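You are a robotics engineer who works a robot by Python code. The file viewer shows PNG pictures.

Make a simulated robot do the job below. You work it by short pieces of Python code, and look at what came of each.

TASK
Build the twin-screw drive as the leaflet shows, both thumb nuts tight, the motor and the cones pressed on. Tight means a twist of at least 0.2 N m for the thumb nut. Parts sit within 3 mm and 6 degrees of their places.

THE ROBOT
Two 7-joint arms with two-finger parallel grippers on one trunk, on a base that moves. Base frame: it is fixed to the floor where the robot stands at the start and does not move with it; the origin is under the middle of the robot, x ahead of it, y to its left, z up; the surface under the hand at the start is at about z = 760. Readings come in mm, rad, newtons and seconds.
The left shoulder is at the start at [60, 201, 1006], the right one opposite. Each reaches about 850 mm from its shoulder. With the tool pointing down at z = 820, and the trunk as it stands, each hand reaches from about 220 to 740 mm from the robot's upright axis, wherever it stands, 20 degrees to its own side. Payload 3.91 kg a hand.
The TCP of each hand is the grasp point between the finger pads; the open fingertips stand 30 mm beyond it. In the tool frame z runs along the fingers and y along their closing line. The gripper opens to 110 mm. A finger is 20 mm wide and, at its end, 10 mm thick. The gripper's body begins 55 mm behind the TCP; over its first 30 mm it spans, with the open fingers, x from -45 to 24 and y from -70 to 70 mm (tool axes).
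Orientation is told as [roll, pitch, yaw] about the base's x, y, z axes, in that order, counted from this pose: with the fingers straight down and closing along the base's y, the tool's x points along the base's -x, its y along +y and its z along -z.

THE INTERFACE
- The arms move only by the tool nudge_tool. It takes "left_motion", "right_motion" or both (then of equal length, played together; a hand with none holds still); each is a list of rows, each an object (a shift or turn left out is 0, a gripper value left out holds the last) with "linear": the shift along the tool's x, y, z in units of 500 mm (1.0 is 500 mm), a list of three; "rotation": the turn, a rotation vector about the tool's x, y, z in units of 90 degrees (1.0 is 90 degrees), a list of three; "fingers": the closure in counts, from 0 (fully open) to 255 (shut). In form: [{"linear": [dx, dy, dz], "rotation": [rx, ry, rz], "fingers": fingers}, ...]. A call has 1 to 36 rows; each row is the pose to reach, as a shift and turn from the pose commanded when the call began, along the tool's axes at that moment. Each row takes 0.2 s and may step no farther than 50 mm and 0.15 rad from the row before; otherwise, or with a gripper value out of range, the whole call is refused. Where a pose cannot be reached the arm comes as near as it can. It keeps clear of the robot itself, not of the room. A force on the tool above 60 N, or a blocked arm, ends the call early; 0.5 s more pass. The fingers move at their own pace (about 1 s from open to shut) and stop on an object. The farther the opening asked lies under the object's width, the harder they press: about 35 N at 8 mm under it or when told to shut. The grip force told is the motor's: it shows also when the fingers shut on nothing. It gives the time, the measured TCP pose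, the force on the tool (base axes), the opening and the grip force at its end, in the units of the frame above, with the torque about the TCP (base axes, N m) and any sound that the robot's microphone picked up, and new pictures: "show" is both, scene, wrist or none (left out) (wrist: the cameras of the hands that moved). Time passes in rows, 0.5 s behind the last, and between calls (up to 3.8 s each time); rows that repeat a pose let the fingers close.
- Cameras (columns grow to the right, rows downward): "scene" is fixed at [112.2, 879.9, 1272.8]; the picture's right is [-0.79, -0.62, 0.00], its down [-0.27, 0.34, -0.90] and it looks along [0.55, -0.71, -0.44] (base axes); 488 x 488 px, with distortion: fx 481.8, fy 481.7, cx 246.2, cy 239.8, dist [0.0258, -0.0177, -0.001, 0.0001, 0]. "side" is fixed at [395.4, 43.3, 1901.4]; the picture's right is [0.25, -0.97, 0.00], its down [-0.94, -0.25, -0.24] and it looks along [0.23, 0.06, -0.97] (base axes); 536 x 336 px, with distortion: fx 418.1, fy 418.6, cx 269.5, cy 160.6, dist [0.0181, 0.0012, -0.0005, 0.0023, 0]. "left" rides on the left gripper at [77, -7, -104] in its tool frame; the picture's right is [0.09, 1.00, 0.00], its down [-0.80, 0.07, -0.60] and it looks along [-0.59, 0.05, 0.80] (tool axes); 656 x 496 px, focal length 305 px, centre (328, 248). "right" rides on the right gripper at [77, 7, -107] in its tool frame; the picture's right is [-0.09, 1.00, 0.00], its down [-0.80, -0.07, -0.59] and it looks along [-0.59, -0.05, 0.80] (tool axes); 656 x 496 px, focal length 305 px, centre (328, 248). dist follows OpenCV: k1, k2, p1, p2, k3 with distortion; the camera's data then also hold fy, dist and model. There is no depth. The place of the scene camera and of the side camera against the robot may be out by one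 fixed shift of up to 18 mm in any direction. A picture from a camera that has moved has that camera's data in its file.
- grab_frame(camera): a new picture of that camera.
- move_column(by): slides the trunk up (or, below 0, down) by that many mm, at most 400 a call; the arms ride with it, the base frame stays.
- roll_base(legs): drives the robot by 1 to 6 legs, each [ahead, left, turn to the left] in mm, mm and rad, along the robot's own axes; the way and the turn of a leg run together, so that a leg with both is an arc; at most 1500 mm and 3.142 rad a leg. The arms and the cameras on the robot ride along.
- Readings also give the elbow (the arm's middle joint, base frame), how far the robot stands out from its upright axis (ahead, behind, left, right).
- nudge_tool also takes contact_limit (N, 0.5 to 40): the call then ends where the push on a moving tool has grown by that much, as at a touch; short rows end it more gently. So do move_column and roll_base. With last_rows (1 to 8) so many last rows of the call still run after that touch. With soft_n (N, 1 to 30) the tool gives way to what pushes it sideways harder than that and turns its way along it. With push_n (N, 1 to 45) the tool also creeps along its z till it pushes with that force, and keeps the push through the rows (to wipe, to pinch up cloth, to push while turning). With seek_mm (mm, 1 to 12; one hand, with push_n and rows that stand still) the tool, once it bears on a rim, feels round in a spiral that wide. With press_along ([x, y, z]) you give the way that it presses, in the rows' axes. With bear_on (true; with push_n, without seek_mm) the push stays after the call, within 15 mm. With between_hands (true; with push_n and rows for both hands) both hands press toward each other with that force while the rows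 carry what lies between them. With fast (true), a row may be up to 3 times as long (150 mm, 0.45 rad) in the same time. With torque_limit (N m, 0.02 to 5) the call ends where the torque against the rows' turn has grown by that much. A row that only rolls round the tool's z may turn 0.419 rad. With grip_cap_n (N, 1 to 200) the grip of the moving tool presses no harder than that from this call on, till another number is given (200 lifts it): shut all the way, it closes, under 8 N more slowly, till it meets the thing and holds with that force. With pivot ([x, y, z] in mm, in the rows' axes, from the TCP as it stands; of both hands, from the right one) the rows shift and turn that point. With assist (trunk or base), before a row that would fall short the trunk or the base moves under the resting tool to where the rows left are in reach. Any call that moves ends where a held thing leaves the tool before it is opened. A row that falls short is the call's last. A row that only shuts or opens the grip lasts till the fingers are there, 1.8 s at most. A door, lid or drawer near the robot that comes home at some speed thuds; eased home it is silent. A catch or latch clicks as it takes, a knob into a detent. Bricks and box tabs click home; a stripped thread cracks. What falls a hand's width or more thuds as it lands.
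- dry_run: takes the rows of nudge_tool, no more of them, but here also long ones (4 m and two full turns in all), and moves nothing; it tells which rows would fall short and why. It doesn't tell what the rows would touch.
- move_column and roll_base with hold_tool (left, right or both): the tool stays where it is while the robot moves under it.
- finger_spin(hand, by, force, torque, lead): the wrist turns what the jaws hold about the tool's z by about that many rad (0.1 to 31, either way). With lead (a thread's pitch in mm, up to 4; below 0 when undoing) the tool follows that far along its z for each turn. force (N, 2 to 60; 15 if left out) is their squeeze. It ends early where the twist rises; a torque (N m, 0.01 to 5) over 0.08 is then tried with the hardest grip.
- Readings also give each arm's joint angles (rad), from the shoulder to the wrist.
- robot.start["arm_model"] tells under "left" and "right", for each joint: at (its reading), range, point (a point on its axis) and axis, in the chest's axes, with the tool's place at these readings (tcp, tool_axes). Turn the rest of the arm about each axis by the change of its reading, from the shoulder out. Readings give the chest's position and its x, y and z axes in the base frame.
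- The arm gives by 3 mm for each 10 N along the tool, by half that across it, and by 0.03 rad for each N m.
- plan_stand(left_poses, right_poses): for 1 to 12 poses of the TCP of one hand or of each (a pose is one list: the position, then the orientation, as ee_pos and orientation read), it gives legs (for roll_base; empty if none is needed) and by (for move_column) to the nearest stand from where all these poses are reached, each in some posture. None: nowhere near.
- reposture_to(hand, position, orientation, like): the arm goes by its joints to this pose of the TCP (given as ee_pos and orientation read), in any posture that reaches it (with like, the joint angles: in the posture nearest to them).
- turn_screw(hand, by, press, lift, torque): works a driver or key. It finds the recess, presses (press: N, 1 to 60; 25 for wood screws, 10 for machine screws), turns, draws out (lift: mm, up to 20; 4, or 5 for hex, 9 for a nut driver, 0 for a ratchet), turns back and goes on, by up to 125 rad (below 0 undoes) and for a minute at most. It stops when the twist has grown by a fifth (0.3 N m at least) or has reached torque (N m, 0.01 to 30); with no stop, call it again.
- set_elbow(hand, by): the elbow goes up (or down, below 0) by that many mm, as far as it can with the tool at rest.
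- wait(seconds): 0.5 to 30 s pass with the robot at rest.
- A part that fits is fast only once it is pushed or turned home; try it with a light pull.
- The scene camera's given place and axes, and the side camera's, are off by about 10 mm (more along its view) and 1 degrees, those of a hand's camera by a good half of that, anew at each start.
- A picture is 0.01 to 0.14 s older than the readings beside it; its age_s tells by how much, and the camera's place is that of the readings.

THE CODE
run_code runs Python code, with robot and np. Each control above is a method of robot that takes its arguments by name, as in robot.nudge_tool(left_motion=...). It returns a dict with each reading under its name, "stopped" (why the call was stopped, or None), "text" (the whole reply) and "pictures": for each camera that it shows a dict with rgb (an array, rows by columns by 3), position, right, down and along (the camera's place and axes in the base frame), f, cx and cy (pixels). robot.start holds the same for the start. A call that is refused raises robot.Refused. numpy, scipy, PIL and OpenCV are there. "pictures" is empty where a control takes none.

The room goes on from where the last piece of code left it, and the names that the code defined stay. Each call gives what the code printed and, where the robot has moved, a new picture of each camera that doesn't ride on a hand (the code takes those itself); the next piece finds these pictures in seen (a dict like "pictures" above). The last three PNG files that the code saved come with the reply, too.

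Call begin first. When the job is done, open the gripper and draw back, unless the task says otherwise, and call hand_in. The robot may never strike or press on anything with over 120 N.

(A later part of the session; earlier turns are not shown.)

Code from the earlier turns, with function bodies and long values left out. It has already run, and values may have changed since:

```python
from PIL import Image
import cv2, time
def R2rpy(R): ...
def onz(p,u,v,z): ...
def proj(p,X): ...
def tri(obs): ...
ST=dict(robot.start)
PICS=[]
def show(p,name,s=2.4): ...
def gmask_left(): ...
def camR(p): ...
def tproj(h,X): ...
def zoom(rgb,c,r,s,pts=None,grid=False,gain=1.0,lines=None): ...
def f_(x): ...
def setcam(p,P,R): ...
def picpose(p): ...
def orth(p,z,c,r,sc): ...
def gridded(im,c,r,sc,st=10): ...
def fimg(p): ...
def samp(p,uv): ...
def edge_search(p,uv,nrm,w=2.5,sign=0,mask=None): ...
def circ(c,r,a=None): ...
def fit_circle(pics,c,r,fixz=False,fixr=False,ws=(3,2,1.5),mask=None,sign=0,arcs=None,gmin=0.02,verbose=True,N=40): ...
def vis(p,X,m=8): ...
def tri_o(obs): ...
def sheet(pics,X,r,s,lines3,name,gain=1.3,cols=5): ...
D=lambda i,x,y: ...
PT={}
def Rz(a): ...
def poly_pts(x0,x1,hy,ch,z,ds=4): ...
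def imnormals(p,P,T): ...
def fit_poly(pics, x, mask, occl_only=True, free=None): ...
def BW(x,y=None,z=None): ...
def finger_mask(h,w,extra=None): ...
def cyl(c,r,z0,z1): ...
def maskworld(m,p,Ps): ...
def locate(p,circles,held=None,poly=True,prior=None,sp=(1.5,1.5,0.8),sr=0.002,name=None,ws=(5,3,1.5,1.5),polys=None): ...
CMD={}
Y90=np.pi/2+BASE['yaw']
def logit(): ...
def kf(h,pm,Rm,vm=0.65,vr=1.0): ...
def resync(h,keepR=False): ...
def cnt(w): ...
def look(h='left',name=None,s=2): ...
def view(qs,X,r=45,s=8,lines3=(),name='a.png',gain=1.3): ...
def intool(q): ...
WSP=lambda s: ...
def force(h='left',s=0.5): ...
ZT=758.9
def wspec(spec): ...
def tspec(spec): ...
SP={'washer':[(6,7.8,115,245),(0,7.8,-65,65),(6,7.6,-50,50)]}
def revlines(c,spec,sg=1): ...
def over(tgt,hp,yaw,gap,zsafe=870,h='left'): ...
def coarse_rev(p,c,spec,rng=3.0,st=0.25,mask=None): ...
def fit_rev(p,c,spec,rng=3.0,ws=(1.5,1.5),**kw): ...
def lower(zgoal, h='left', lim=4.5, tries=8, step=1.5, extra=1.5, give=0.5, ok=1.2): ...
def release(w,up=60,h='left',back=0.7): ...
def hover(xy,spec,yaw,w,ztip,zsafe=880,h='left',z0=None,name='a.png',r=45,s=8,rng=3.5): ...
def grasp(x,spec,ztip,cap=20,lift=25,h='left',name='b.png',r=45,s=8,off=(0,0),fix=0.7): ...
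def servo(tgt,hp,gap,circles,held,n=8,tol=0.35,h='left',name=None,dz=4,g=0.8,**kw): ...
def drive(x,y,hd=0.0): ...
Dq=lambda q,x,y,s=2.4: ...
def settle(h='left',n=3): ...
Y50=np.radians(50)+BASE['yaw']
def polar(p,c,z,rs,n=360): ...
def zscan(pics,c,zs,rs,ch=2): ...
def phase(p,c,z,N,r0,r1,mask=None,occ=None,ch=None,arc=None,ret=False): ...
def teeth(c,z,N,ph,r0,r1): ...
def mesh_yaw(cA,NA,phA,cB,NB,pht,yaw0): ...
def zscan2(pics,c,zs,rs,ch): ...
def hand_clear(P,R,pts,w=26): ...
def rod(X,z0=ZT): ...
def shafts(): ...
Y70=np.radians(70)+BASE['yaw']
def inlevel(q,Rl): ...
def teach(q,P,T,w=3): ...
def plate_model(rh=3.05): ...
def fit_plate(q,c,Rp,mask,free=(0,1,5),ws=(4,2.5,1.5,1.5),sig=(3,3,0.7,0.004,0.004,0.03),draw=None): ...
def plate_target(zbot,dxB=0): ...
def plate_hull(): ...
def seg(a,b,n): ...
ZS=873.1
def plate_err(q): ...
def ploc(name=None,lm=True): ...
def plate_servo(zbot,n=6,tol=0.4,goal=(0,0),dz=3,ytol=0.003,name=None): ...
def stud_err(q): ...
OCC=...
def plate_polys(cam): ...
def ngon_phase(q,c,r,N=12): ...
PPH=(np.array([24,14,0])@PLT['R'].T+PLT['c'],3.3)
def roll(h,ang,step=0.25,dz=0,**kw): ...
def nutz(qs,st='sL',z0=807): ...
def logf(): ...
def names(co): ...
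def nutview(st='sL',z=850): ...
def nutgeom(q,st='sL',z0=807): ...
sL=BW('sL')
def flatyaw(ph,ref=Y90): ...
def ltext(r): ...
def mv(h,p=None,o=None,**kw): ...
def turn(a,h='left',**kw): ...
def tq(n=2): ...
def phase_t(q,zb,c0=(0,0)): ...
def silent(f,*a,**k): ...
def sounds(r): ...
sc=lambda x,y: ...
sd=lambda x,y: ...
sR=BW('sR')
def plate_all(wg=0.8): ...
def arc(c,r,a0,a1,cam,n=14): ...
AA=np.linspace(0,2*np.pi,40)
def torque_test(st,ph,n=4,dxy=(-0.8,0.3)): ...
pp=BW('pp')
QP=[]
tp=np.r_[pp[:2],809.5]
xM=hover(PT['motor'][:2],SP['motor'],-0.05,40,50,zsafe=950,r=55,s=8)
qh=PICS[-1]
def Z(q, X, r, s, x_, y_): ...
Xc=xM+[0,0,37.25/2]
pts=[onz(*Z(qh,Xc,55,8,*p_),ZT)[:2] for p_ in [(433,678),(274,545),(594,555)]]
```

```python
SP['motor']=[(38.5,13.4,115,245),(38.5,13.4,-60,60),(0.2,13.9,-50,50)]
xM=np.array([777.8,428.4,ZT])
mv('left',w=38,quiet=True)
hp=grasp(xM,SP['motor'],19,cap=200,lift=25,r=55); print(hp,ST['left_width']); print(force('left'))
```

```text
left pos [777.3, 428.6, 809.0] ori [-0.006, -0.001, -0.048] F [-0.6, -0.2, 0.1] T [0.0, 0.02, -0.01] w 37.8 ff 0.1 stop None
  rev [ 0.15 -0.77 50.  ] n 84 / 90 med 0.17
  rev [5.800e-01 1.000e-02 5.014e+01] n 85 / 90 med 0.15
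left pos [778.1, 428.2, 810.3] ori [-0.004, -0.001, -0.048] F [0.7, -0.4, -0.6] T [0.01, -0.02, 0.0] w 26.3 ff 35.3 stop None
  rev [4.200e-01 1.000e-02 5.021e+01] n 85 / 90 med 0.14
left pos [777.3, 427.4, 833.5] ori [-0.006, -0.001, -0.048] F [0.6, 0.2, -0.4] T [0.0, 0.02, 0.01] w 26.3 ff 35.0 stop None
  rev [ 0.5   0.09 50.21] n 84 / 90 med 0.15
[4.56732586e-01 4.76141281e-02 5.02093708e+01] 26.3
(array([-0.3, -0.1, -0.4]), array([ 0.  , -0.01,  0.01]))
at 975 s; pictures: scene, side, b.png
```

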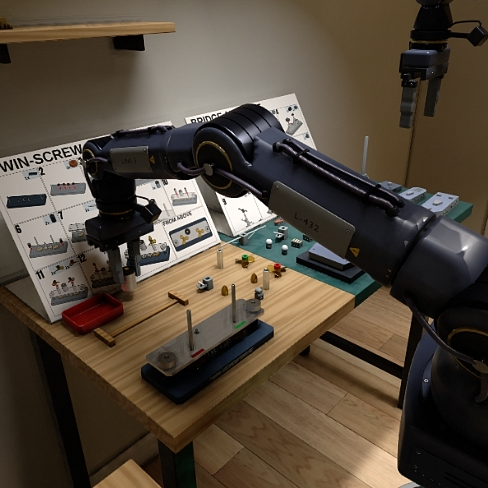

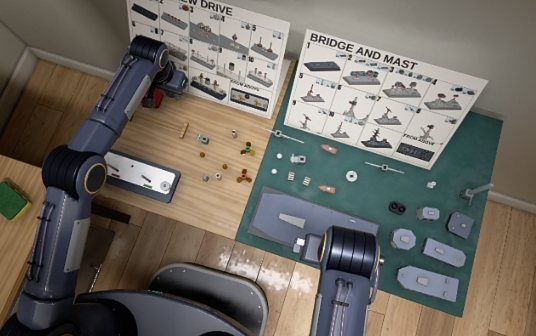

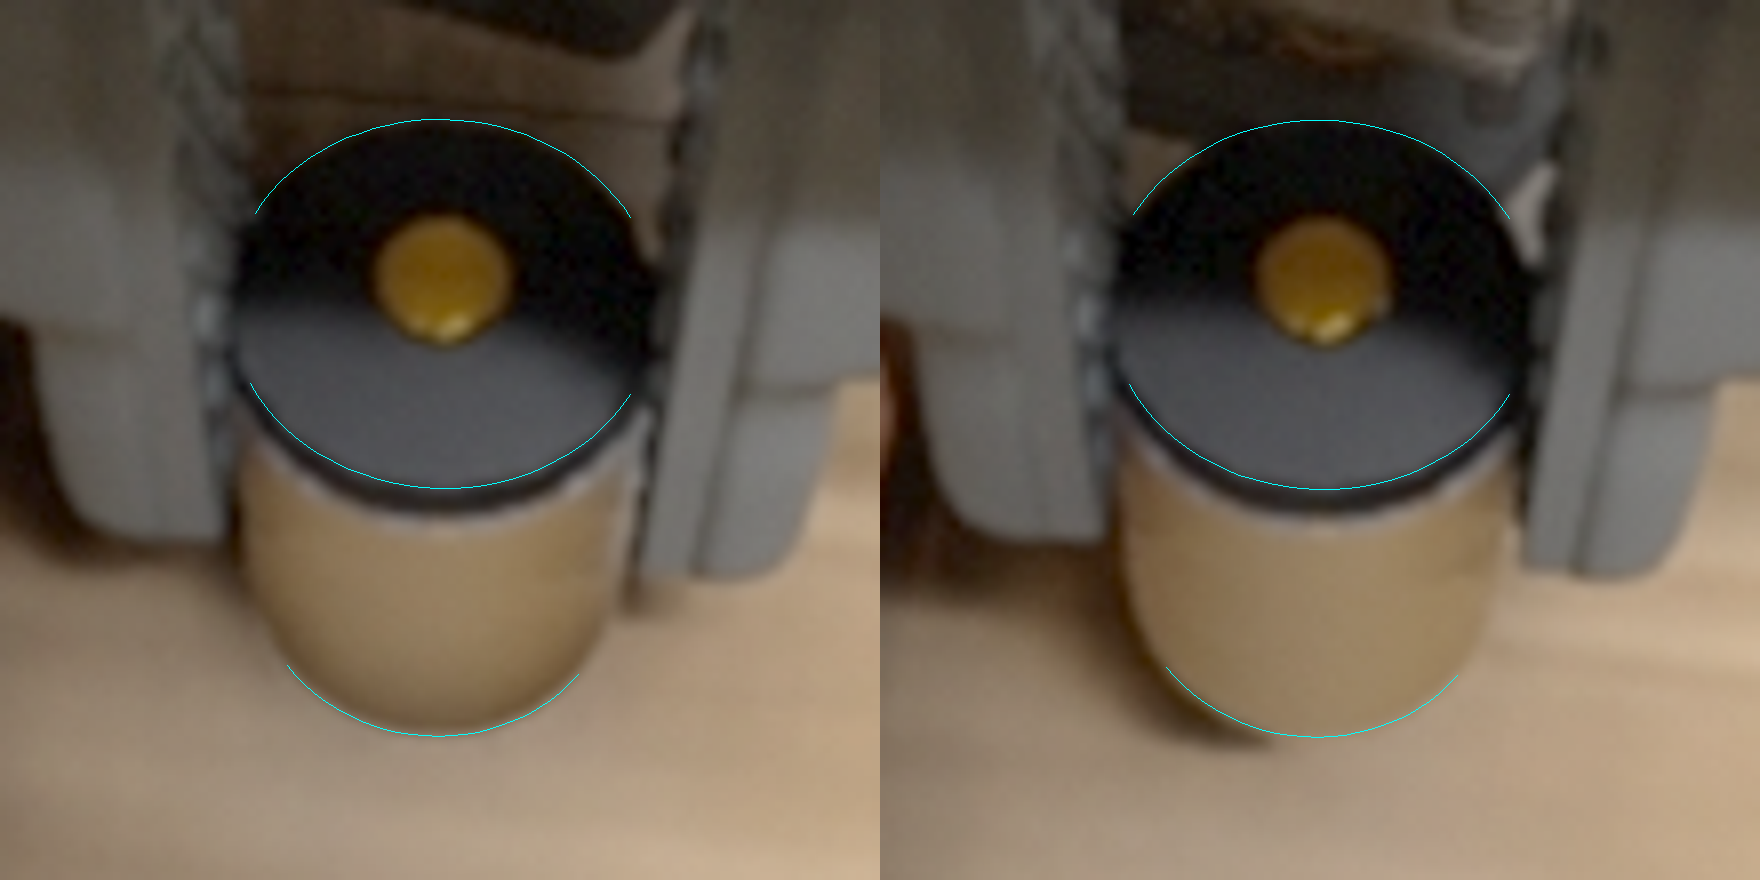

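```python
def heldcyl(r,z0,z1): return [np.vstack([circ([0,0,z0],r,AA),circ([0,0,z1],r,AA)])]
heldM=heldcyl(15.5,9,51.5)
tg=np.array([557.6,470.65,809.5])
over(tg,hp,Y90,25,zsafe=965)
q=look('left'); hq,_=fit_rev(intool(q),hp,tspec(SP['motor']),rng=1.5)
ql=servo(tg,hp,3.5,[],heldM,polys=plate_all(),ws=(3,2,1.5,1.5),name='b.png')
```

```text
rev [ 4.600e-01 -5.000e-02  5.021e+01] n 79 / 90 med 0.3
 servo err [ -1.86  -0.86 -21.07] (95, 0.25) dx [ 1.39 -0.07  0.12] tilt [-5.0000e-04 -4.0000e-04  1.5127e+00]
 servo err [ 0.28 -0.47 -8.14] (88, 0.18) dx [ 0.85 -0.04  0.02] tilt [-7.0000e-04 -6.0000e-04  1.5125e+00]
 servo err [-0.04 -0.02 -3.9 ] (91, 0.2) dx [ 0.97 -0.04 -0.04] tilt [-0.0000e+00 -1.2000e-03  1.5117e+00]
 servo err [-0.38  0.15 -0.46] (89, 0.18) dx [ 1.31 -0.07  0.17] tilt [-5.0000e-04 -9.0000e-04  1.5117e+00]
 servo err [-0.   -0.13 -0.06] (83, 0.21) dx [ 1.4  -0.07  0.34] tilt [ 3.0000e-04 -8.0000e-04  1.5118e+00]
at 985 s; pictures: scene, side, b.png
```

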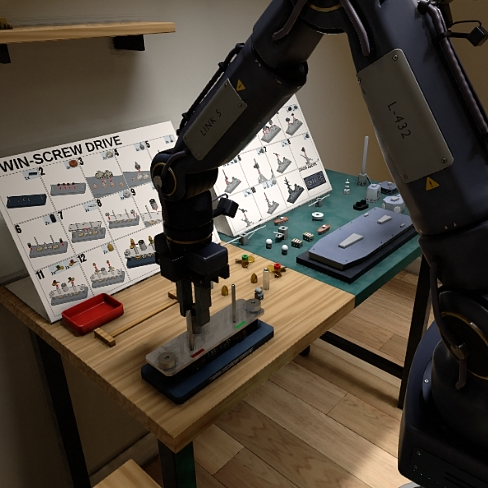

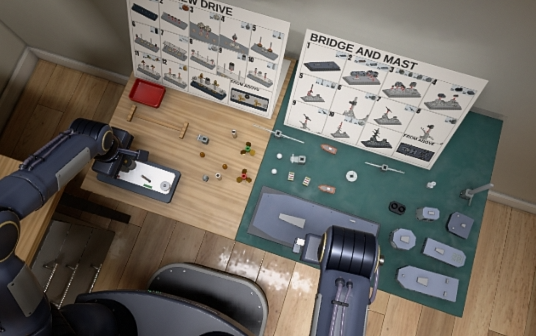

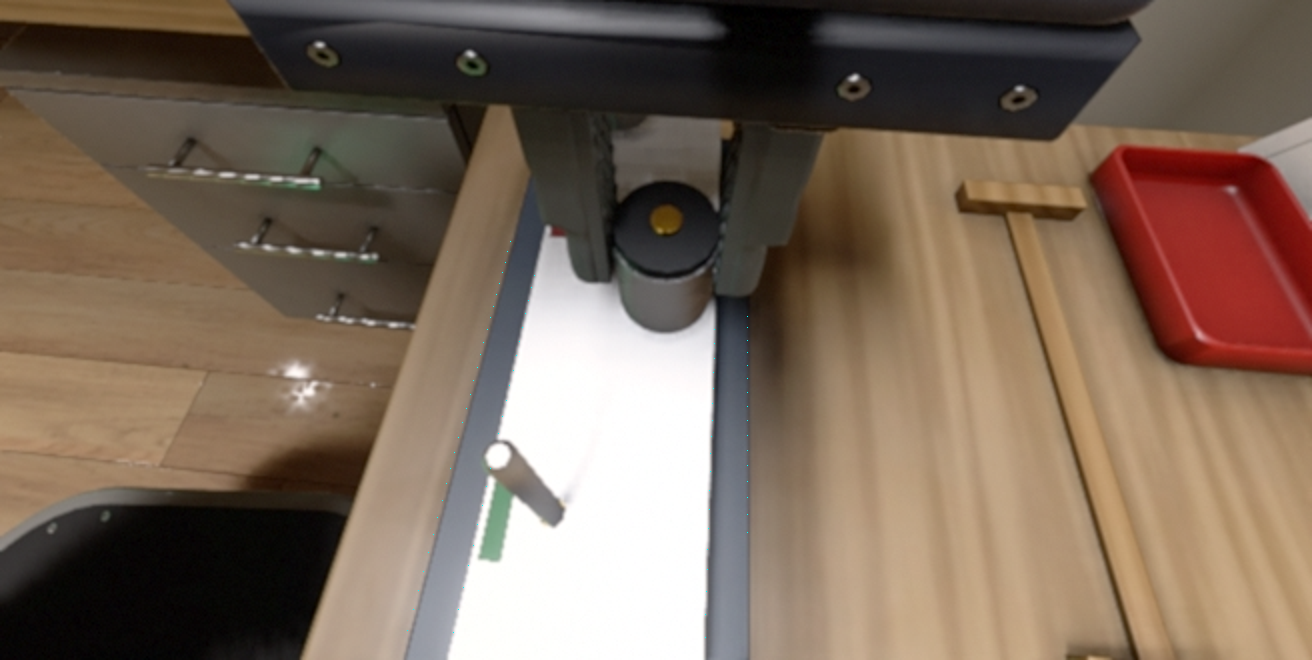

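```python
def greenc(q,z=804.6):
    im=q['rgb'].astype(float); u=proj(q,BW(-12,-46,z))[0]
    u0,v0=int(u[0])-25,int(u[1])-45; a=im[v0:v0+90,u0:u0+50]
    g=a[...,1]-(a[...,0]+a[...,2])/2; m=g>g.max()*0.5
    vs,us=np.nonzero(m); W=np.array([onz(q,x_+u0,y_+v0,z) for x_,y_ in zip(us,vs)])
    return np.percentile(W[:,1],[1,99]).round(2), W[:,0].mean().round(2)
for q_ in (QP[0],ql):
    c_=fit_circle([q_],BW(0,-46,ZS),2.0,fixz=True,fixr=True,ws=(3,1.5,1.5))
    print(greenc(q_),c_)
view([QP[0],ql],BW(0,-46,ZS),20,12,lines3=[circ(BW(0,-46,ZS),2,AA)],gain=1.0)
```

```text
circle [530.62 412.02 873.1    2.  ] n 40 med 0.19
(array([402.04, 417.2 ]), np.float64(516.41)) [530.62417032 412.02472706 873.1          2.        ]
  circle [530.62 412.16 873.1    2.  ] n 40 med 0.17
(array([401.74, 417.56]), np.float64(516.39)) [530.62215921 412.16460569 873.1          2.        ]
at 985 s; pictures: a.png
```

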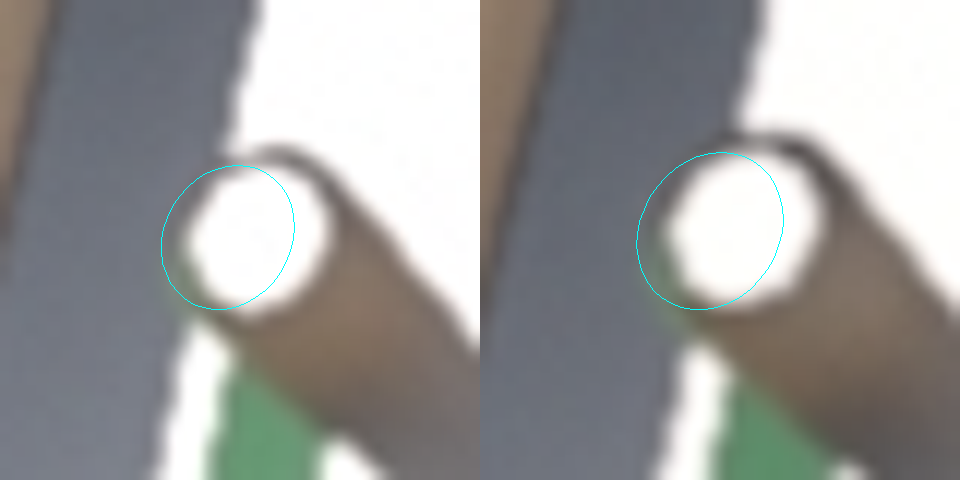

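```python
print(CMD['left'][0])
r=mv('left',d=[0,0,-12],step=0.6,contact_limit=4,hold=0); print(sounds(r))
tq(1); print('motor bottom',ST['left_ee_pos'][2]-hp[2], CMD['left'][0])
q=look('left'); ql=locate(q,[],heldM,prior=CMD['left'],sr=0.004,polys=plate_all(),ws=(3,2,1.5,1.5)); print(ql['P']+ql['Rt']@hp)
```

```text
[556.28301276 471.25680686 862.93291625]
left pos [555.4, 470.1, 855.5] ori [0.0, -0.002, 1.508] F [-0.7, -2.3, -0.6] T [-0.03, 0.04, 0.02] w 26.3 ff 35.1 stop stopped in row 16 (left hand): the force on the tool changed by as much as was asked; the commanded pose now lies on the row's line, as far along as the tool got
   SOUND ['heard: snap']
['heard: snap']
 pos [555.4, 470.1, 855.5] yaw 1.508 F [-0.7 -1.5 -1.2] T [ 0.05  0.05 -0.03] w 26.3 ff 35.3
motor bottom 805.2906292096026 [556.28301276 471.25680686 855.5       ]
[557.29069172 470.5467469  805.36572836]
at 989 s; pictures: scene, side
```

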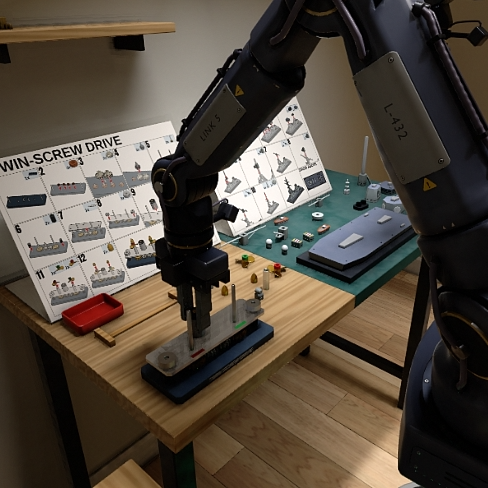

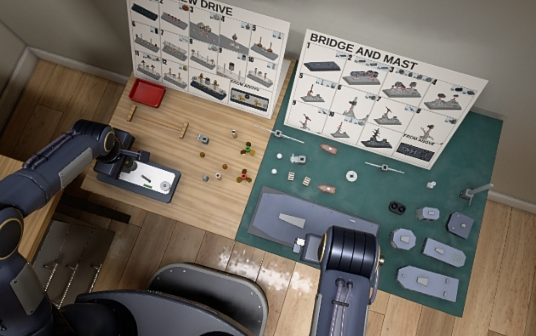

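```python
r=mv('left',d=[0,0,-5],step=0.6,contact_limit=14,hold=1); tq(1)
q=look('left'); hq,_=fit_rev(intool(q),hp,tspec(SP['motor']),rng=1.5)
z_=ST['left_ee_pos'][2]
mv('left',[CMD['left'][0][0],CMD['left'][0][1],z_],quiet=True); tq(1)
r=mv('left',d=[0,0,1.2],step=0.4,hold=1); tq(1)
r=mv('left',d=[0,0,-1.5],step=0.5,hold=1); tq(1)
```

```text
left pos [555.4, 470.1, 855.4] ori [0.0, -0.002, 1.508] F [-1.3, 0.9, 12.4] T [0.02, 0.16, 0.0] w 26.3 ff 34.9 stop None
 pos [555.4, 470.1, 855.4] yaw 1.508 F [-1.6  0.7 11.9] T [0.01 0.17 0.01] w 26.3 ff 34.7
  rev [ 0.38 -0.06 50.21] n 84 / 90 med 0.35
 pos [555.3, 470.1, 855.5] yaw 1.508 F [ 2.2  0.7 -0.9] T [-0.01  0.06  0.01] w 26.3 ff 34.8
left pos [555.4, 470.1, 855.5] ori [-0.002, 0.0, 1.508] F [-0.2, -1.8, -3.9] T [0.0, 0.0, -0.01] w 26.3 ff 34.9 stop None
 pos [555.4, 470.1, 855.5] yaw 1.508 F [-1.  -2.6 -4.7] T [-0.01  0.05  0.  ] w 26.3 ff 34.9
left pos [555.4, 470.1, 855.5] ori [-0.002, 0.0, 1.508] F [-1.0, -3.5, -1.5] T [-0.05, 0.09, 0.0] w 26.3 ff 34.2 stop None
 pos [555.4, 470.2, 855.5] yaw 1.508 F [-0.6 -1.4 -1.3] T [ 0.02  0.06 -0.02] w 26.3 ff 35.2
at 996 s; pictures: scene, side
```

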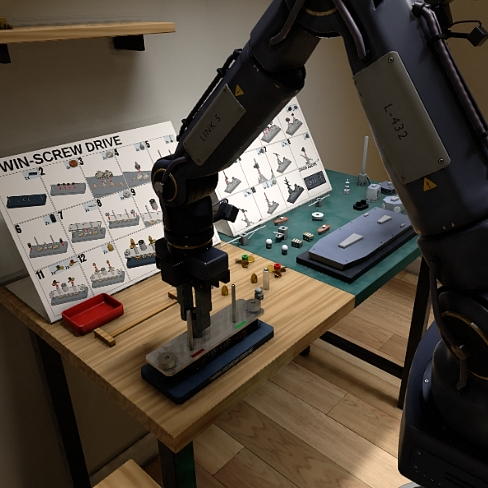

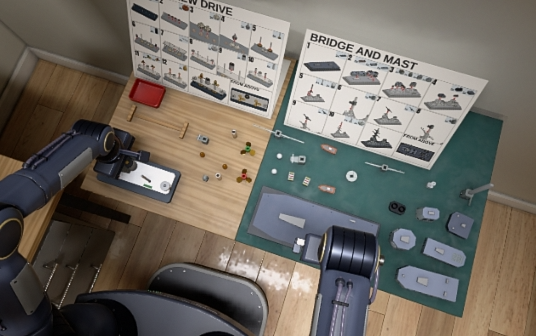

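```python
mv('left',w=40,hold=3,quiet=True); mv('left',d=[0,0,85],step=15,quiet=True,hold=0)
mc=np.array([557.4,470.6,804.8])
print(type(OCC),len(OCC),[np.shape(o_) for o_ in OCC])
def wcyl(c,r,z0,z1): return np.vstack([circ([c[0],c[1],z0],r,AA),circ([c[0],c[1],z1],r,AA)])
OCC.append(wcyl(mc,15.5,803,846)); OCC.append(wcyl(sL,14,803,818)); OCC.append(wcyl(sR,14,803,818))
OCP=[wcyl(mc,15.5,803,846),wcyl(sL,14,803,818),wcyl(sR,14,803,818),wcyl(BW(0,46,0),5,803,876),wcyl(BW(0,-46,0),5,803,876)]
from scipy.spatial import ConvexHull
def plate_vis(q):
    Pp,Tp,wg=plate_all()[0]; uv=proj(q,Pp); ok=np.ones(len(Pp),bool)
    for o_ in OCP:
        hl=cv2.convexHull(proj(q,o_).astype(np.float32))
        ok&=np.array([cv2.pointPolygonTest(hl,(float(u[0]),float(u[1])),True)<-2 for u in uv])
    return [(Pp[ok],Tp[ok],wg)]
def loc2(q,held=None,name=None,circles=()):
    return locate(q,list(circles),held,prior=(q['P'],q['Rt']),sr=0.004,polys=plate_vis(q),ws=(3,2,1.5,1.5),name=name)
TQ={}
for nm,yb in (('L',46),('R',-46)):
    t0=BW(0,yb,ZS); TQ[nm]=[]
    for yw_ in (Y90,Y50-0.35):
        mv('left',[t0[0],t0[1],930],[0,0,yw_],quiet=True,hold=3)
        ql=loc2(look('left')); print(nm,ql['fit'],ql['dx'].round(3)); TQ[nm].append(ql)
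        fit_circle([ql],t0,2.0,fixz=True,fixr=True,ws=(3,1.5,1.5))
ims=[view(TQ[nm],BW(0,yb,ZS),20,11,lines3=[circ(BW(0,yb,ZS),2,AA)],gain=1.2,name=None) for nm,yb in (('L',46),('R',-46))]
Image.fromarray(np.hstack(ims)).save('a.png'); show(TQ['L'][0],'b.png')
```

```text
<class 'list'> 3 [(8, 3), (98, 3), (98, 3)]
L (119, 0.35) [ 1.438  0.107 -0.018  0.     0.005  0.005]
  circle [535.1  503.94 873.1    2.  ] n 28 med 0.28
L (88, 0.13) [ 0.727  0.601  0.53  -0.002 -0.001  0.005]
  circle [535.51 502.88 873.1    2.  ] n 39 med 0.37
R (124, 0.34) [ 2.083e+00  1.070e-01 -3.740e-01  0.000e+00  2.000e-03  1.000e-03]
  circle [530.58 412.91 873.1    2.  ] n 32 med 0.22
R (89, 0.09) [ 1.172e+00  4.960e-01  4.400e-02  0.000e+00 -1.000e-03  4.000e-03]
  circle [530.23 411.88 873.1    2.  ] n 37 med 0.38
at 1008 s; pictures: scene, side, a.png, b.png
```

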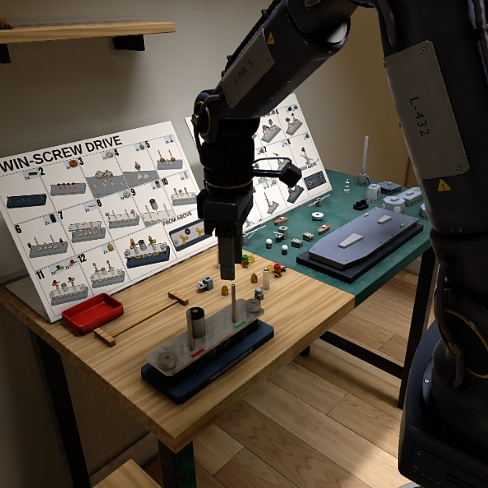

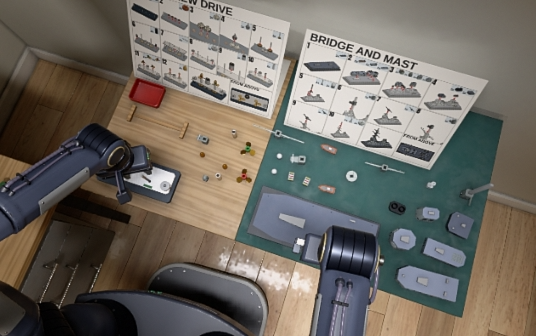

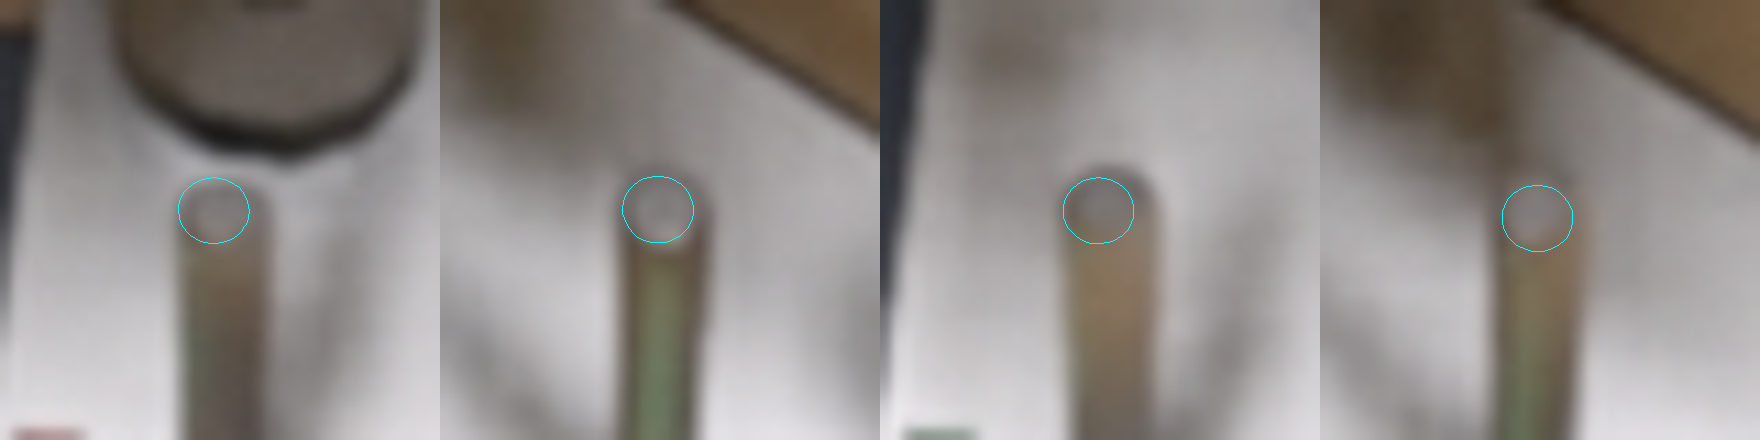

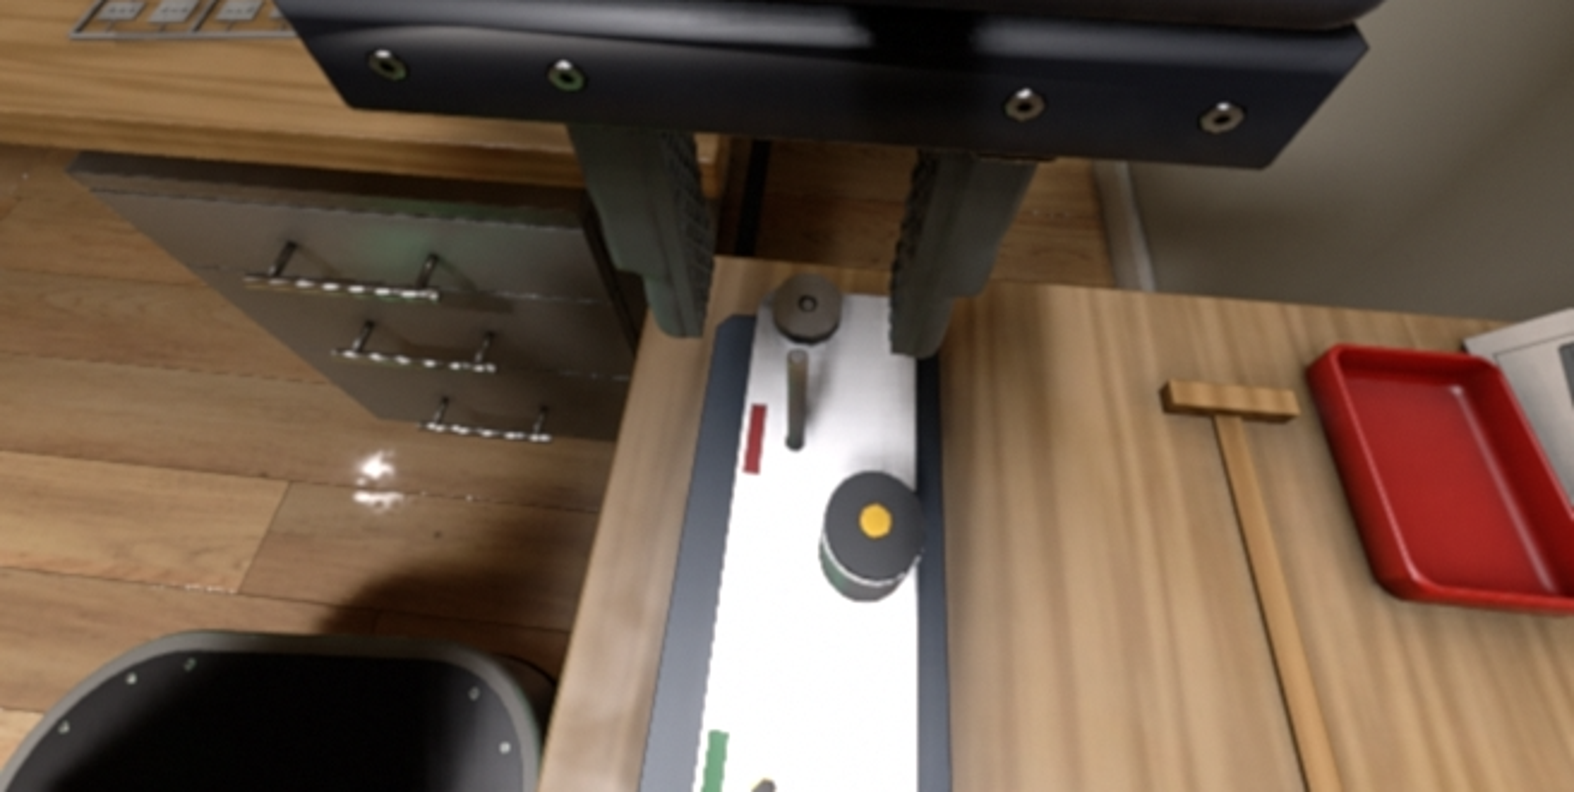

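```python
TIP={'L':np.array([535.65,503.85,ZS]),'R':np.array([530.45,412.25,ZS])}
print(PT['sleeveA'],PT['sleeveB'],PT['green'],PT['red'])
SP['sleeve']=[(41,6.2,100,260),(41,6.2,-80,80),(0.2,6.2,-60,60)]
xS=hover(PT['sleeveA'][:2],SP['sleeve'],Y70,26,48,zsafe=950,r=40,s=10)
qh=PICS[-1]; show(qh,'b.png')
```

```text
[719.24083946 236.36006095 800.53031505   5.93067759] [592.45985579 244.18275186 800.21306724   5.08003997] [689.05914797 189.91593601 775.4593543    6.88238005] [611.45106458 179.20804393 775.58113544   6.89848401]
left pos [718.6, 237.0, 837.5] ori [-0.001, -0.002, 1.164] F [-0.4, -0.4, -0.3] T [0.02, 0.0, -0.01] w 25.6 ff 0.1 stop None
  rev [718.17 234.42 758.9 ] n 63 / 63 med 0.43
at 1012 s; pictures: scene, side, a.png, b.png
```

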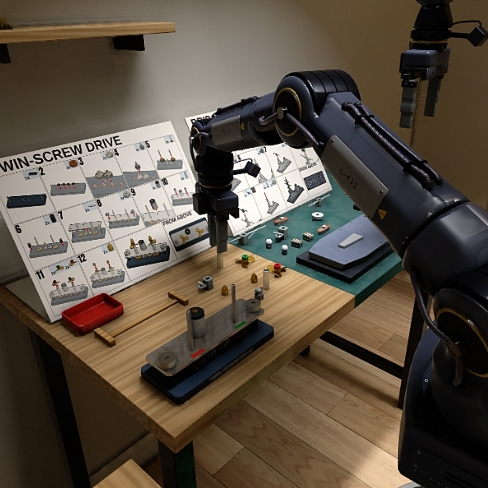

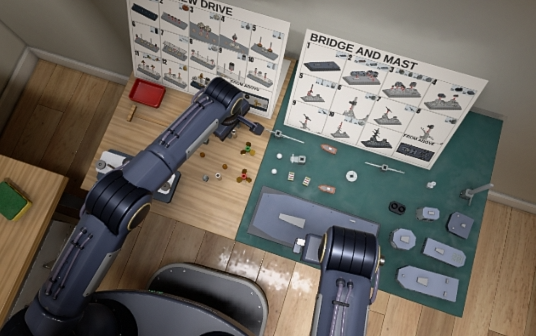

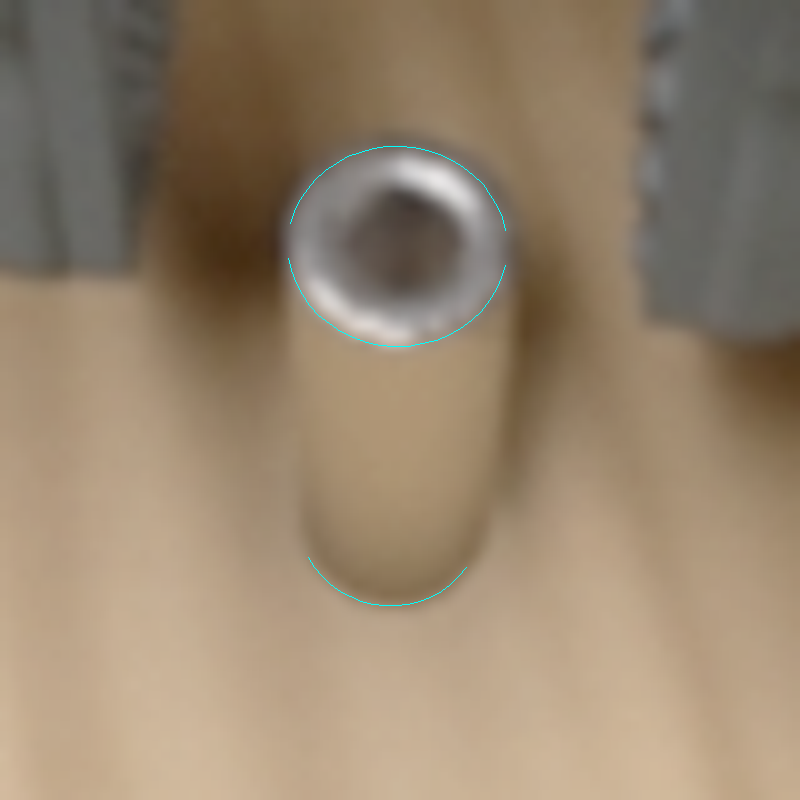

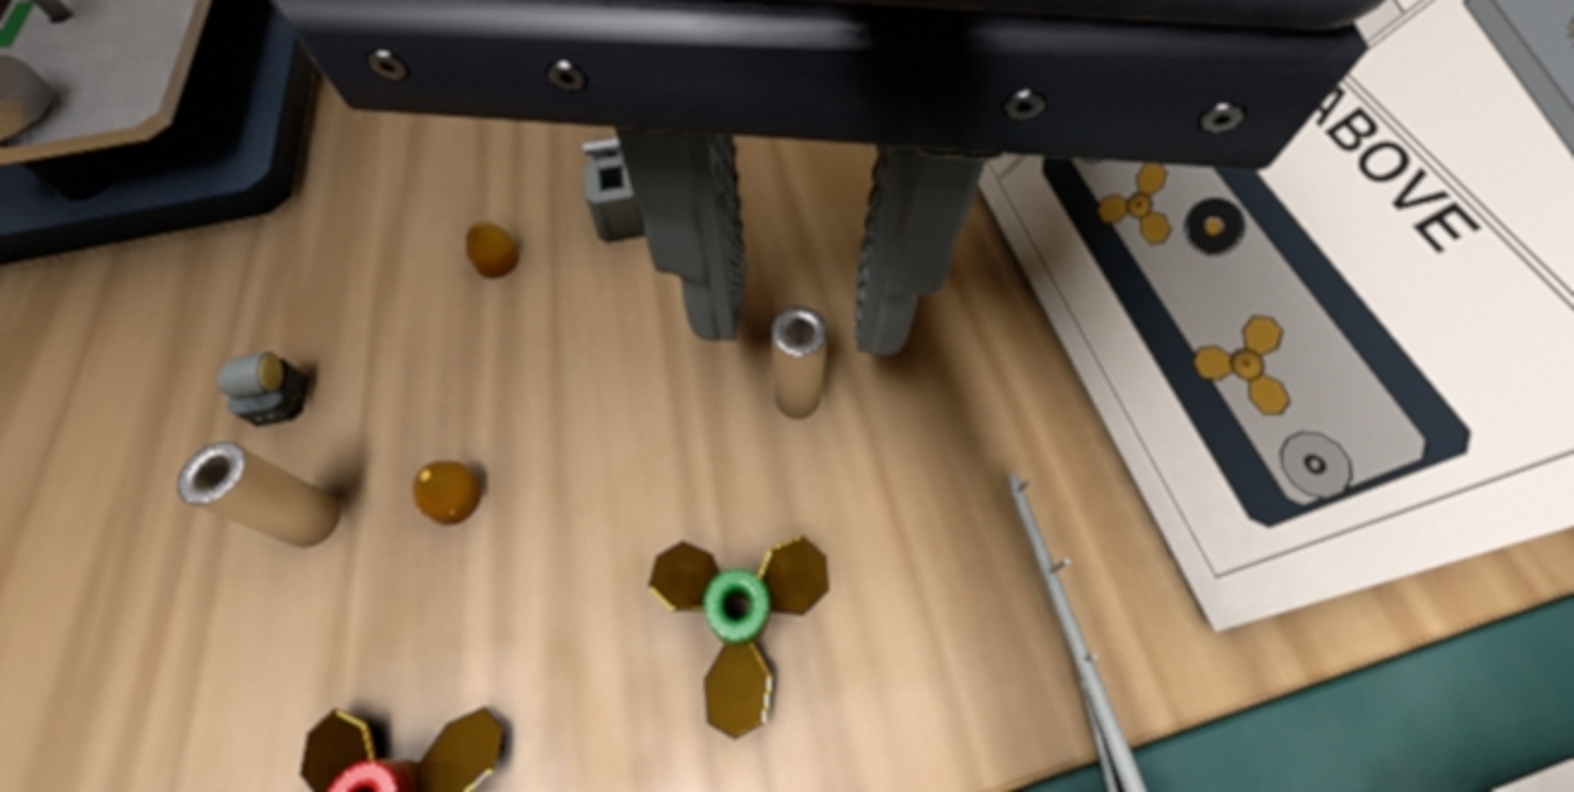

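```python
mv('left',None,[0,0,0.0],quiet=True,hold=3); qh2=look('left')
Xc=xS+[0,0,20.5]
view([qh,qh2],Xc,40,10,name='a.png',gain=1.5)
print(onz(*Z(qh,Xc,40,10,390,606),ZT),onz(*Z(qh,Xc,40,10,301,515),ZT),onz(*Z(qh,Xc,40,10,490,520),ZT))
```

```text
[716.22177663 228.56366864 758.9       ] [712.49864535 236.33812742 758.9       ] [724.49881479 232.053106   758.9       ]
at 1015 s; pictures: scene, side, a.png
```

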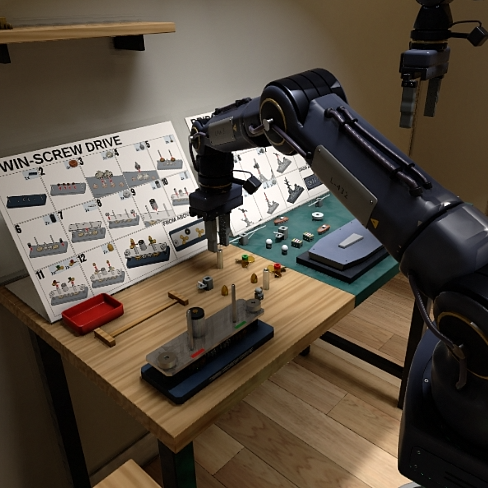

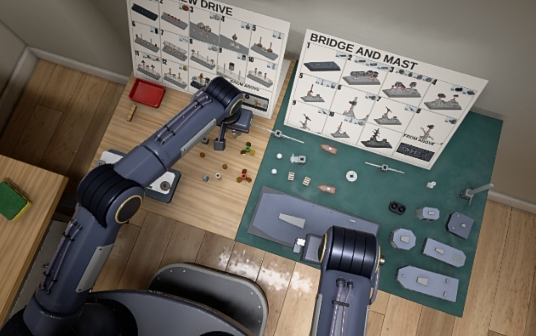

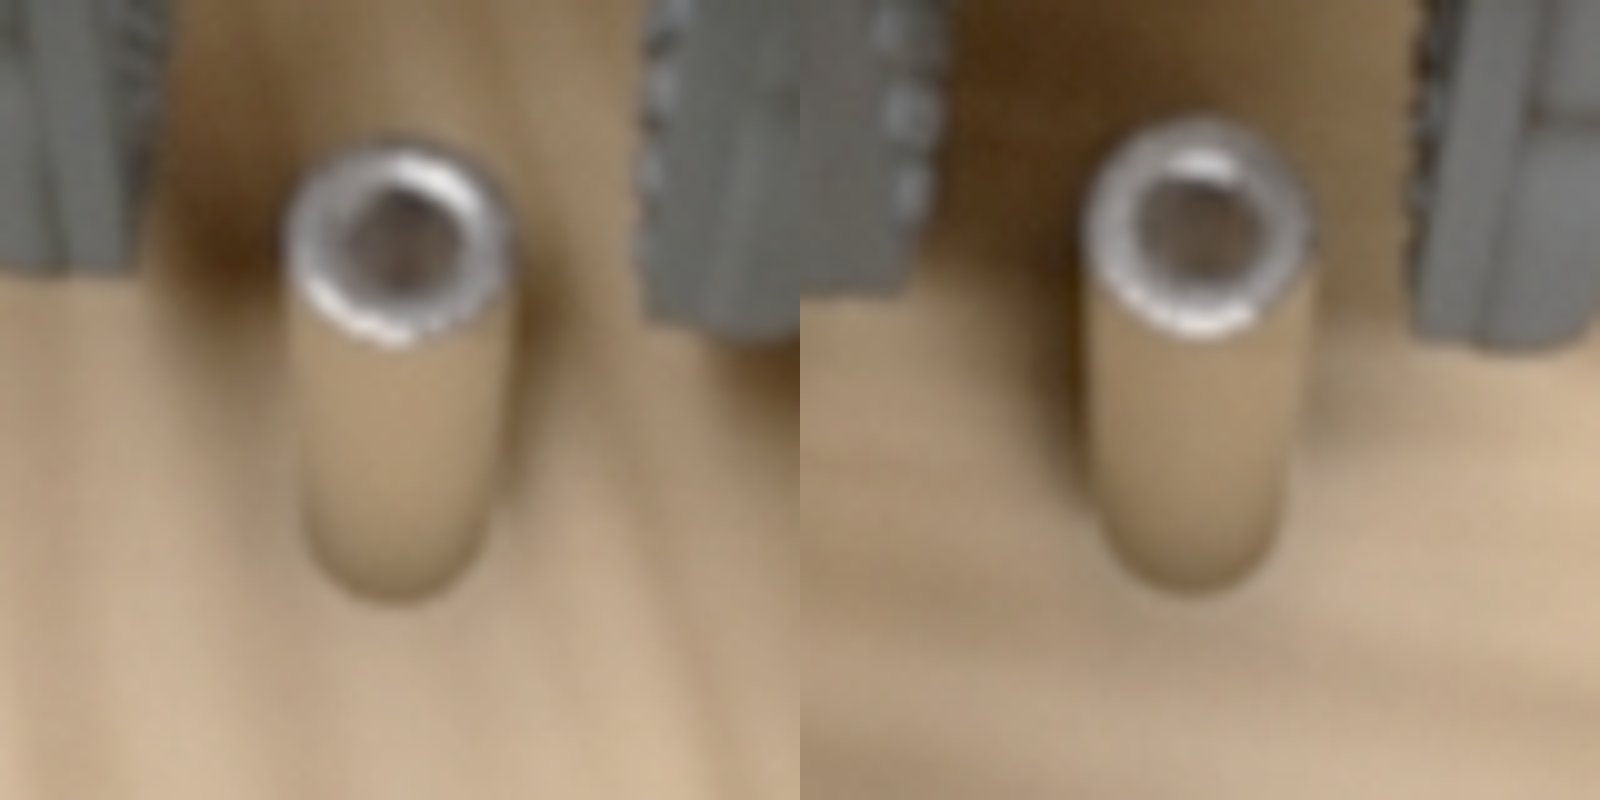

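```python
top,err=tri([Z(qh,Xc,40,10,401,241),Z(qh2,Xc,40,10,1199-800,227)]); print(top,err,top[2]-ZT)
print(onz(*Z(qh2,Xc,40,10,1190-800,598),ZT))
hS=top[2]-ZT
print([np.linalg.norm(onz(*Z(qh2,Xc,40,10,1084-800,226),top[2])-onz(*Z(qh2,Xc,40,10,1315-800,230),top[2]))/2])
```

```text
[718.6 234.5 800.5] [0.3 0.3] 41.60000000000002
[712.56990581 233.91071015 758.9       ]
[np.float64(6.57247885021882)]
at 1015 s; pictures: none, as the robot has not moved
```

```python
SP['sleeve']=[(41.3,6.55,110,250),(41.3,6.55,-70,70),(0.2,6.4,-60,60)]
xS=np.array([718.75,234.35,ZT])
mv('left',w=22,quiet=True)
hp=grasp(xS,SP['sleeve'],20,cap=22,lift=25,r=40,s=10,fix=0.5); print(hp,ST['left_width'])
```

```text
left pos [718.3, 235.6, 808.5] ori [0.002, 0.001, -0.002] F [0.0, 0.4, -0.2] T [-0.01, -0.02, 0.02] w 21.6 ff 0.0 stop None
  rev [-0.73 -0.11 50.56] n 56 / 60 med 0.26
  rev [-0.51  0.09 50.45] n 57 / 60 med 0.27
left pos [718.8, 235.5, 808.9] ori [0.0, -0.001, -0.002] F [0.5, 0.0, 0.1] T [0.0, 0.02, 0.01] w 11.9 ff 19.9 stop None
  rev [1.090e+00 2.000e-02 5.034e+01] n 57 / 60 med 0.16
left pos [720.7, 235.1, 833.7] ori [0.0, -0.001, -0.002] F [-0.8, -0.3, -1.2] T [0.05, -0.02, 0.0] w 11.9 ff 20.2 stop None
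  rev [ 1.19  0.26 50.34] n 51 / 60 med 0.23
[ 1.13959504  0.14018215 50.34123715] 11.9
at 1022 s; pictures: scene, side, b.png
```

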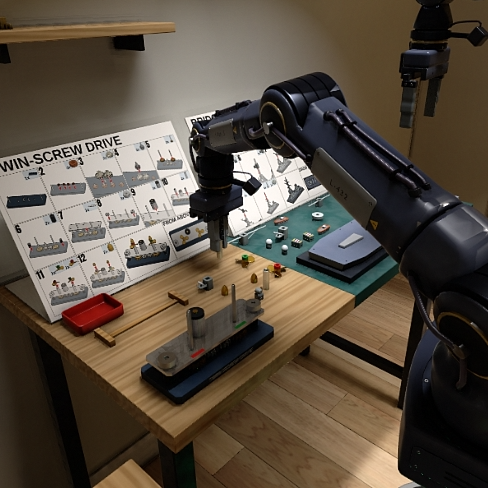

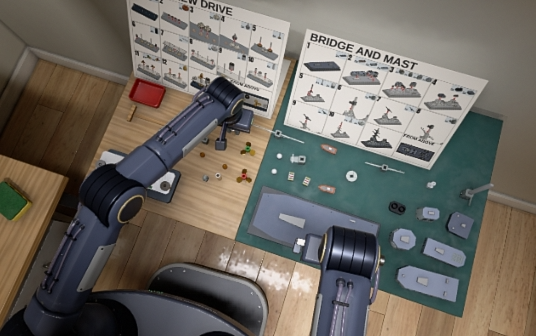

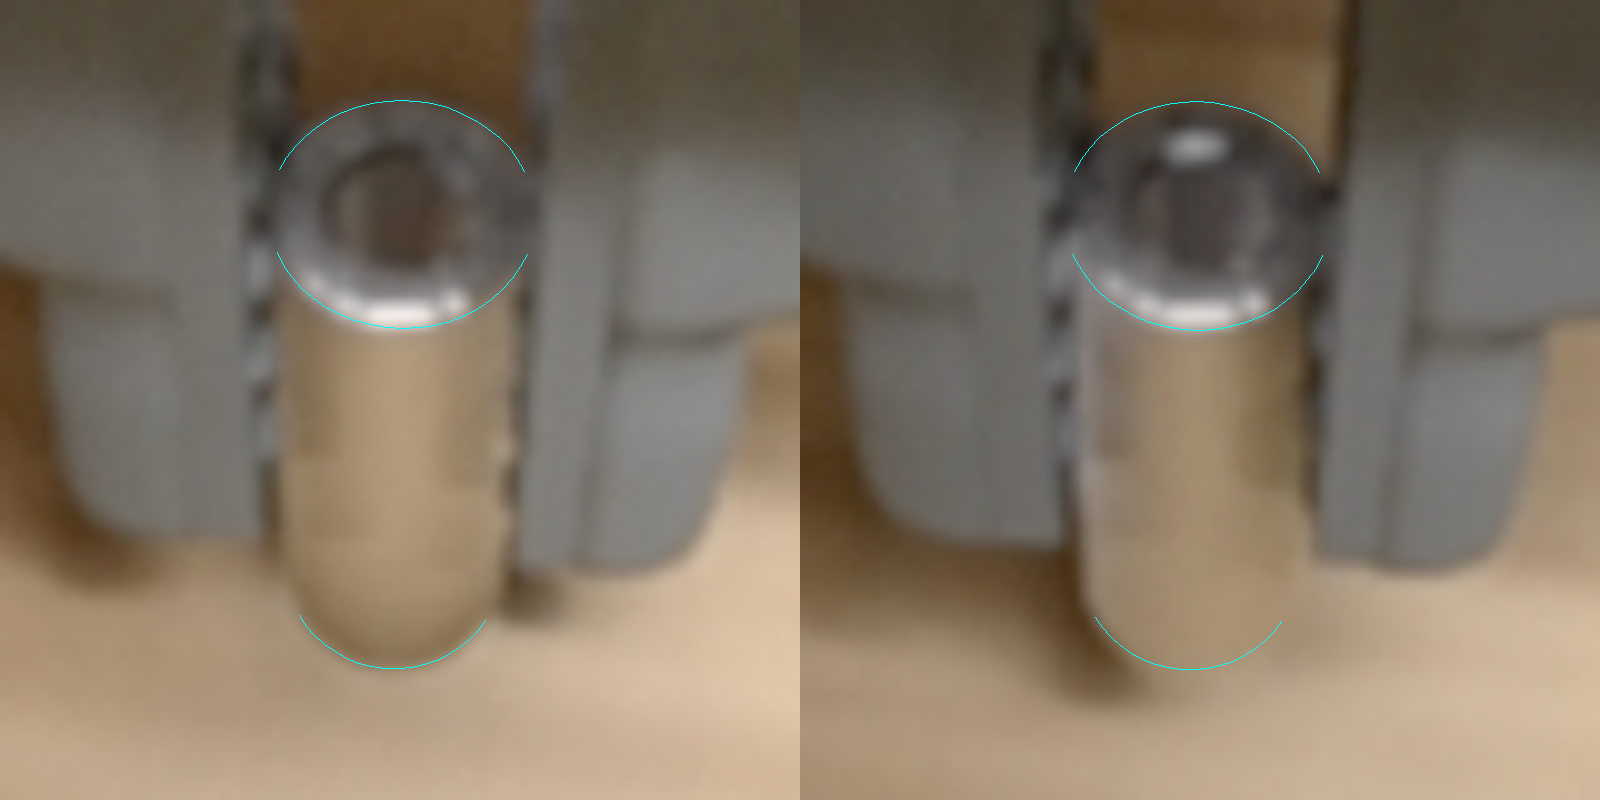

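```python
heldS=heldcyl(8,7,52)
def shaftlines(t,cam,L=40):
    d_=t[:2]-cam[:2]; d_/=np.linalg.norm(d_); n_=np.r_[-d_[1],d_[0],0]
    return [circ(t,2,AA),circ(t-[0,0,1],3,AA)]+[np.array([t+s_*3*n_-[0,0,1],t+s_*3*n_-[0,0,L]]) for s_ in(-1,1)]
def servo2(tgt,hp,gap,held,n=8,tol=0.3,dz=4,g=0.8,name=None,circles=()):
    for i in range(n):
        q=loc2(look('left'),held,name,circles)
        X=q['P']+q['Rt']@hp; e=np.r_[tgt[:2],tgt[2]+gap]-X
        print(' servo err',e.round(2),q['fit'],'dx',q['dx'][:3].round(2),'tilt',(R2rpy(q['Rt'])).round(4))
        assert np.linalg.norm(e[:2])<6
        if (np.linalg.norm(e[:2])<tol and e[2]>-1.5) or i==n-1: break
        ez=min(e[2],0) if e[2]<1.5 else e[2]
        if ez<-dz: ez=-dz if ez>-2.5*dz else ez+2*dz
        mv('left',d=[g*e[0],g*e[1],ez],step=6,quiet=True)
    return q
over(TIP['L'],hp,Y90,24,zsafe=965)
ql=servo2(TIP['L'],hp,23,heldS,n=3,name='b.png')
hq,Lh=fit_rev(intool(ql),hp,tspec(SP['sleeve']),rng=1.0)
im1=view(ql,TIP['L']+[0,0,12],45,10,lines3=shaftlines(TIP['L'],ql['position'])+[L_@ql['Rt'].T+ql['P'] for L_ in Lh],name=None,gain=1.4)
Image.fromarray(np.hstack([im1,view(ql,TIP['L']+[0,0,12],45,10,name=None,gain=1.4)])).save('a.png')
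```

```text
servo err [-2.22  0.18 -0.01] (115, 0.46) dx [ 1.56 -0.15 -0.58] tilt [3.500e-03 5.000e-04 1.521e+00]
 servo err [-0.4   0.12 -0.48] (117, 0.31) dx [ 1.39 -0.14 -0.24] tilt [5.1000e-03 1.0000e-03 1.5212e+00]
 servo err [ 0.65  0.01 -0.01] (116, 0.35) dx [ 0.97 -0.17 -0.27] tilt [6.2000e-03 6.0000e-04 1.5193e+00]
  rev [ 1.04  0.12 50.34] n 41 / 60 med 0.13
at 1029 s; pictures: scene, side, b.png, a.png
```

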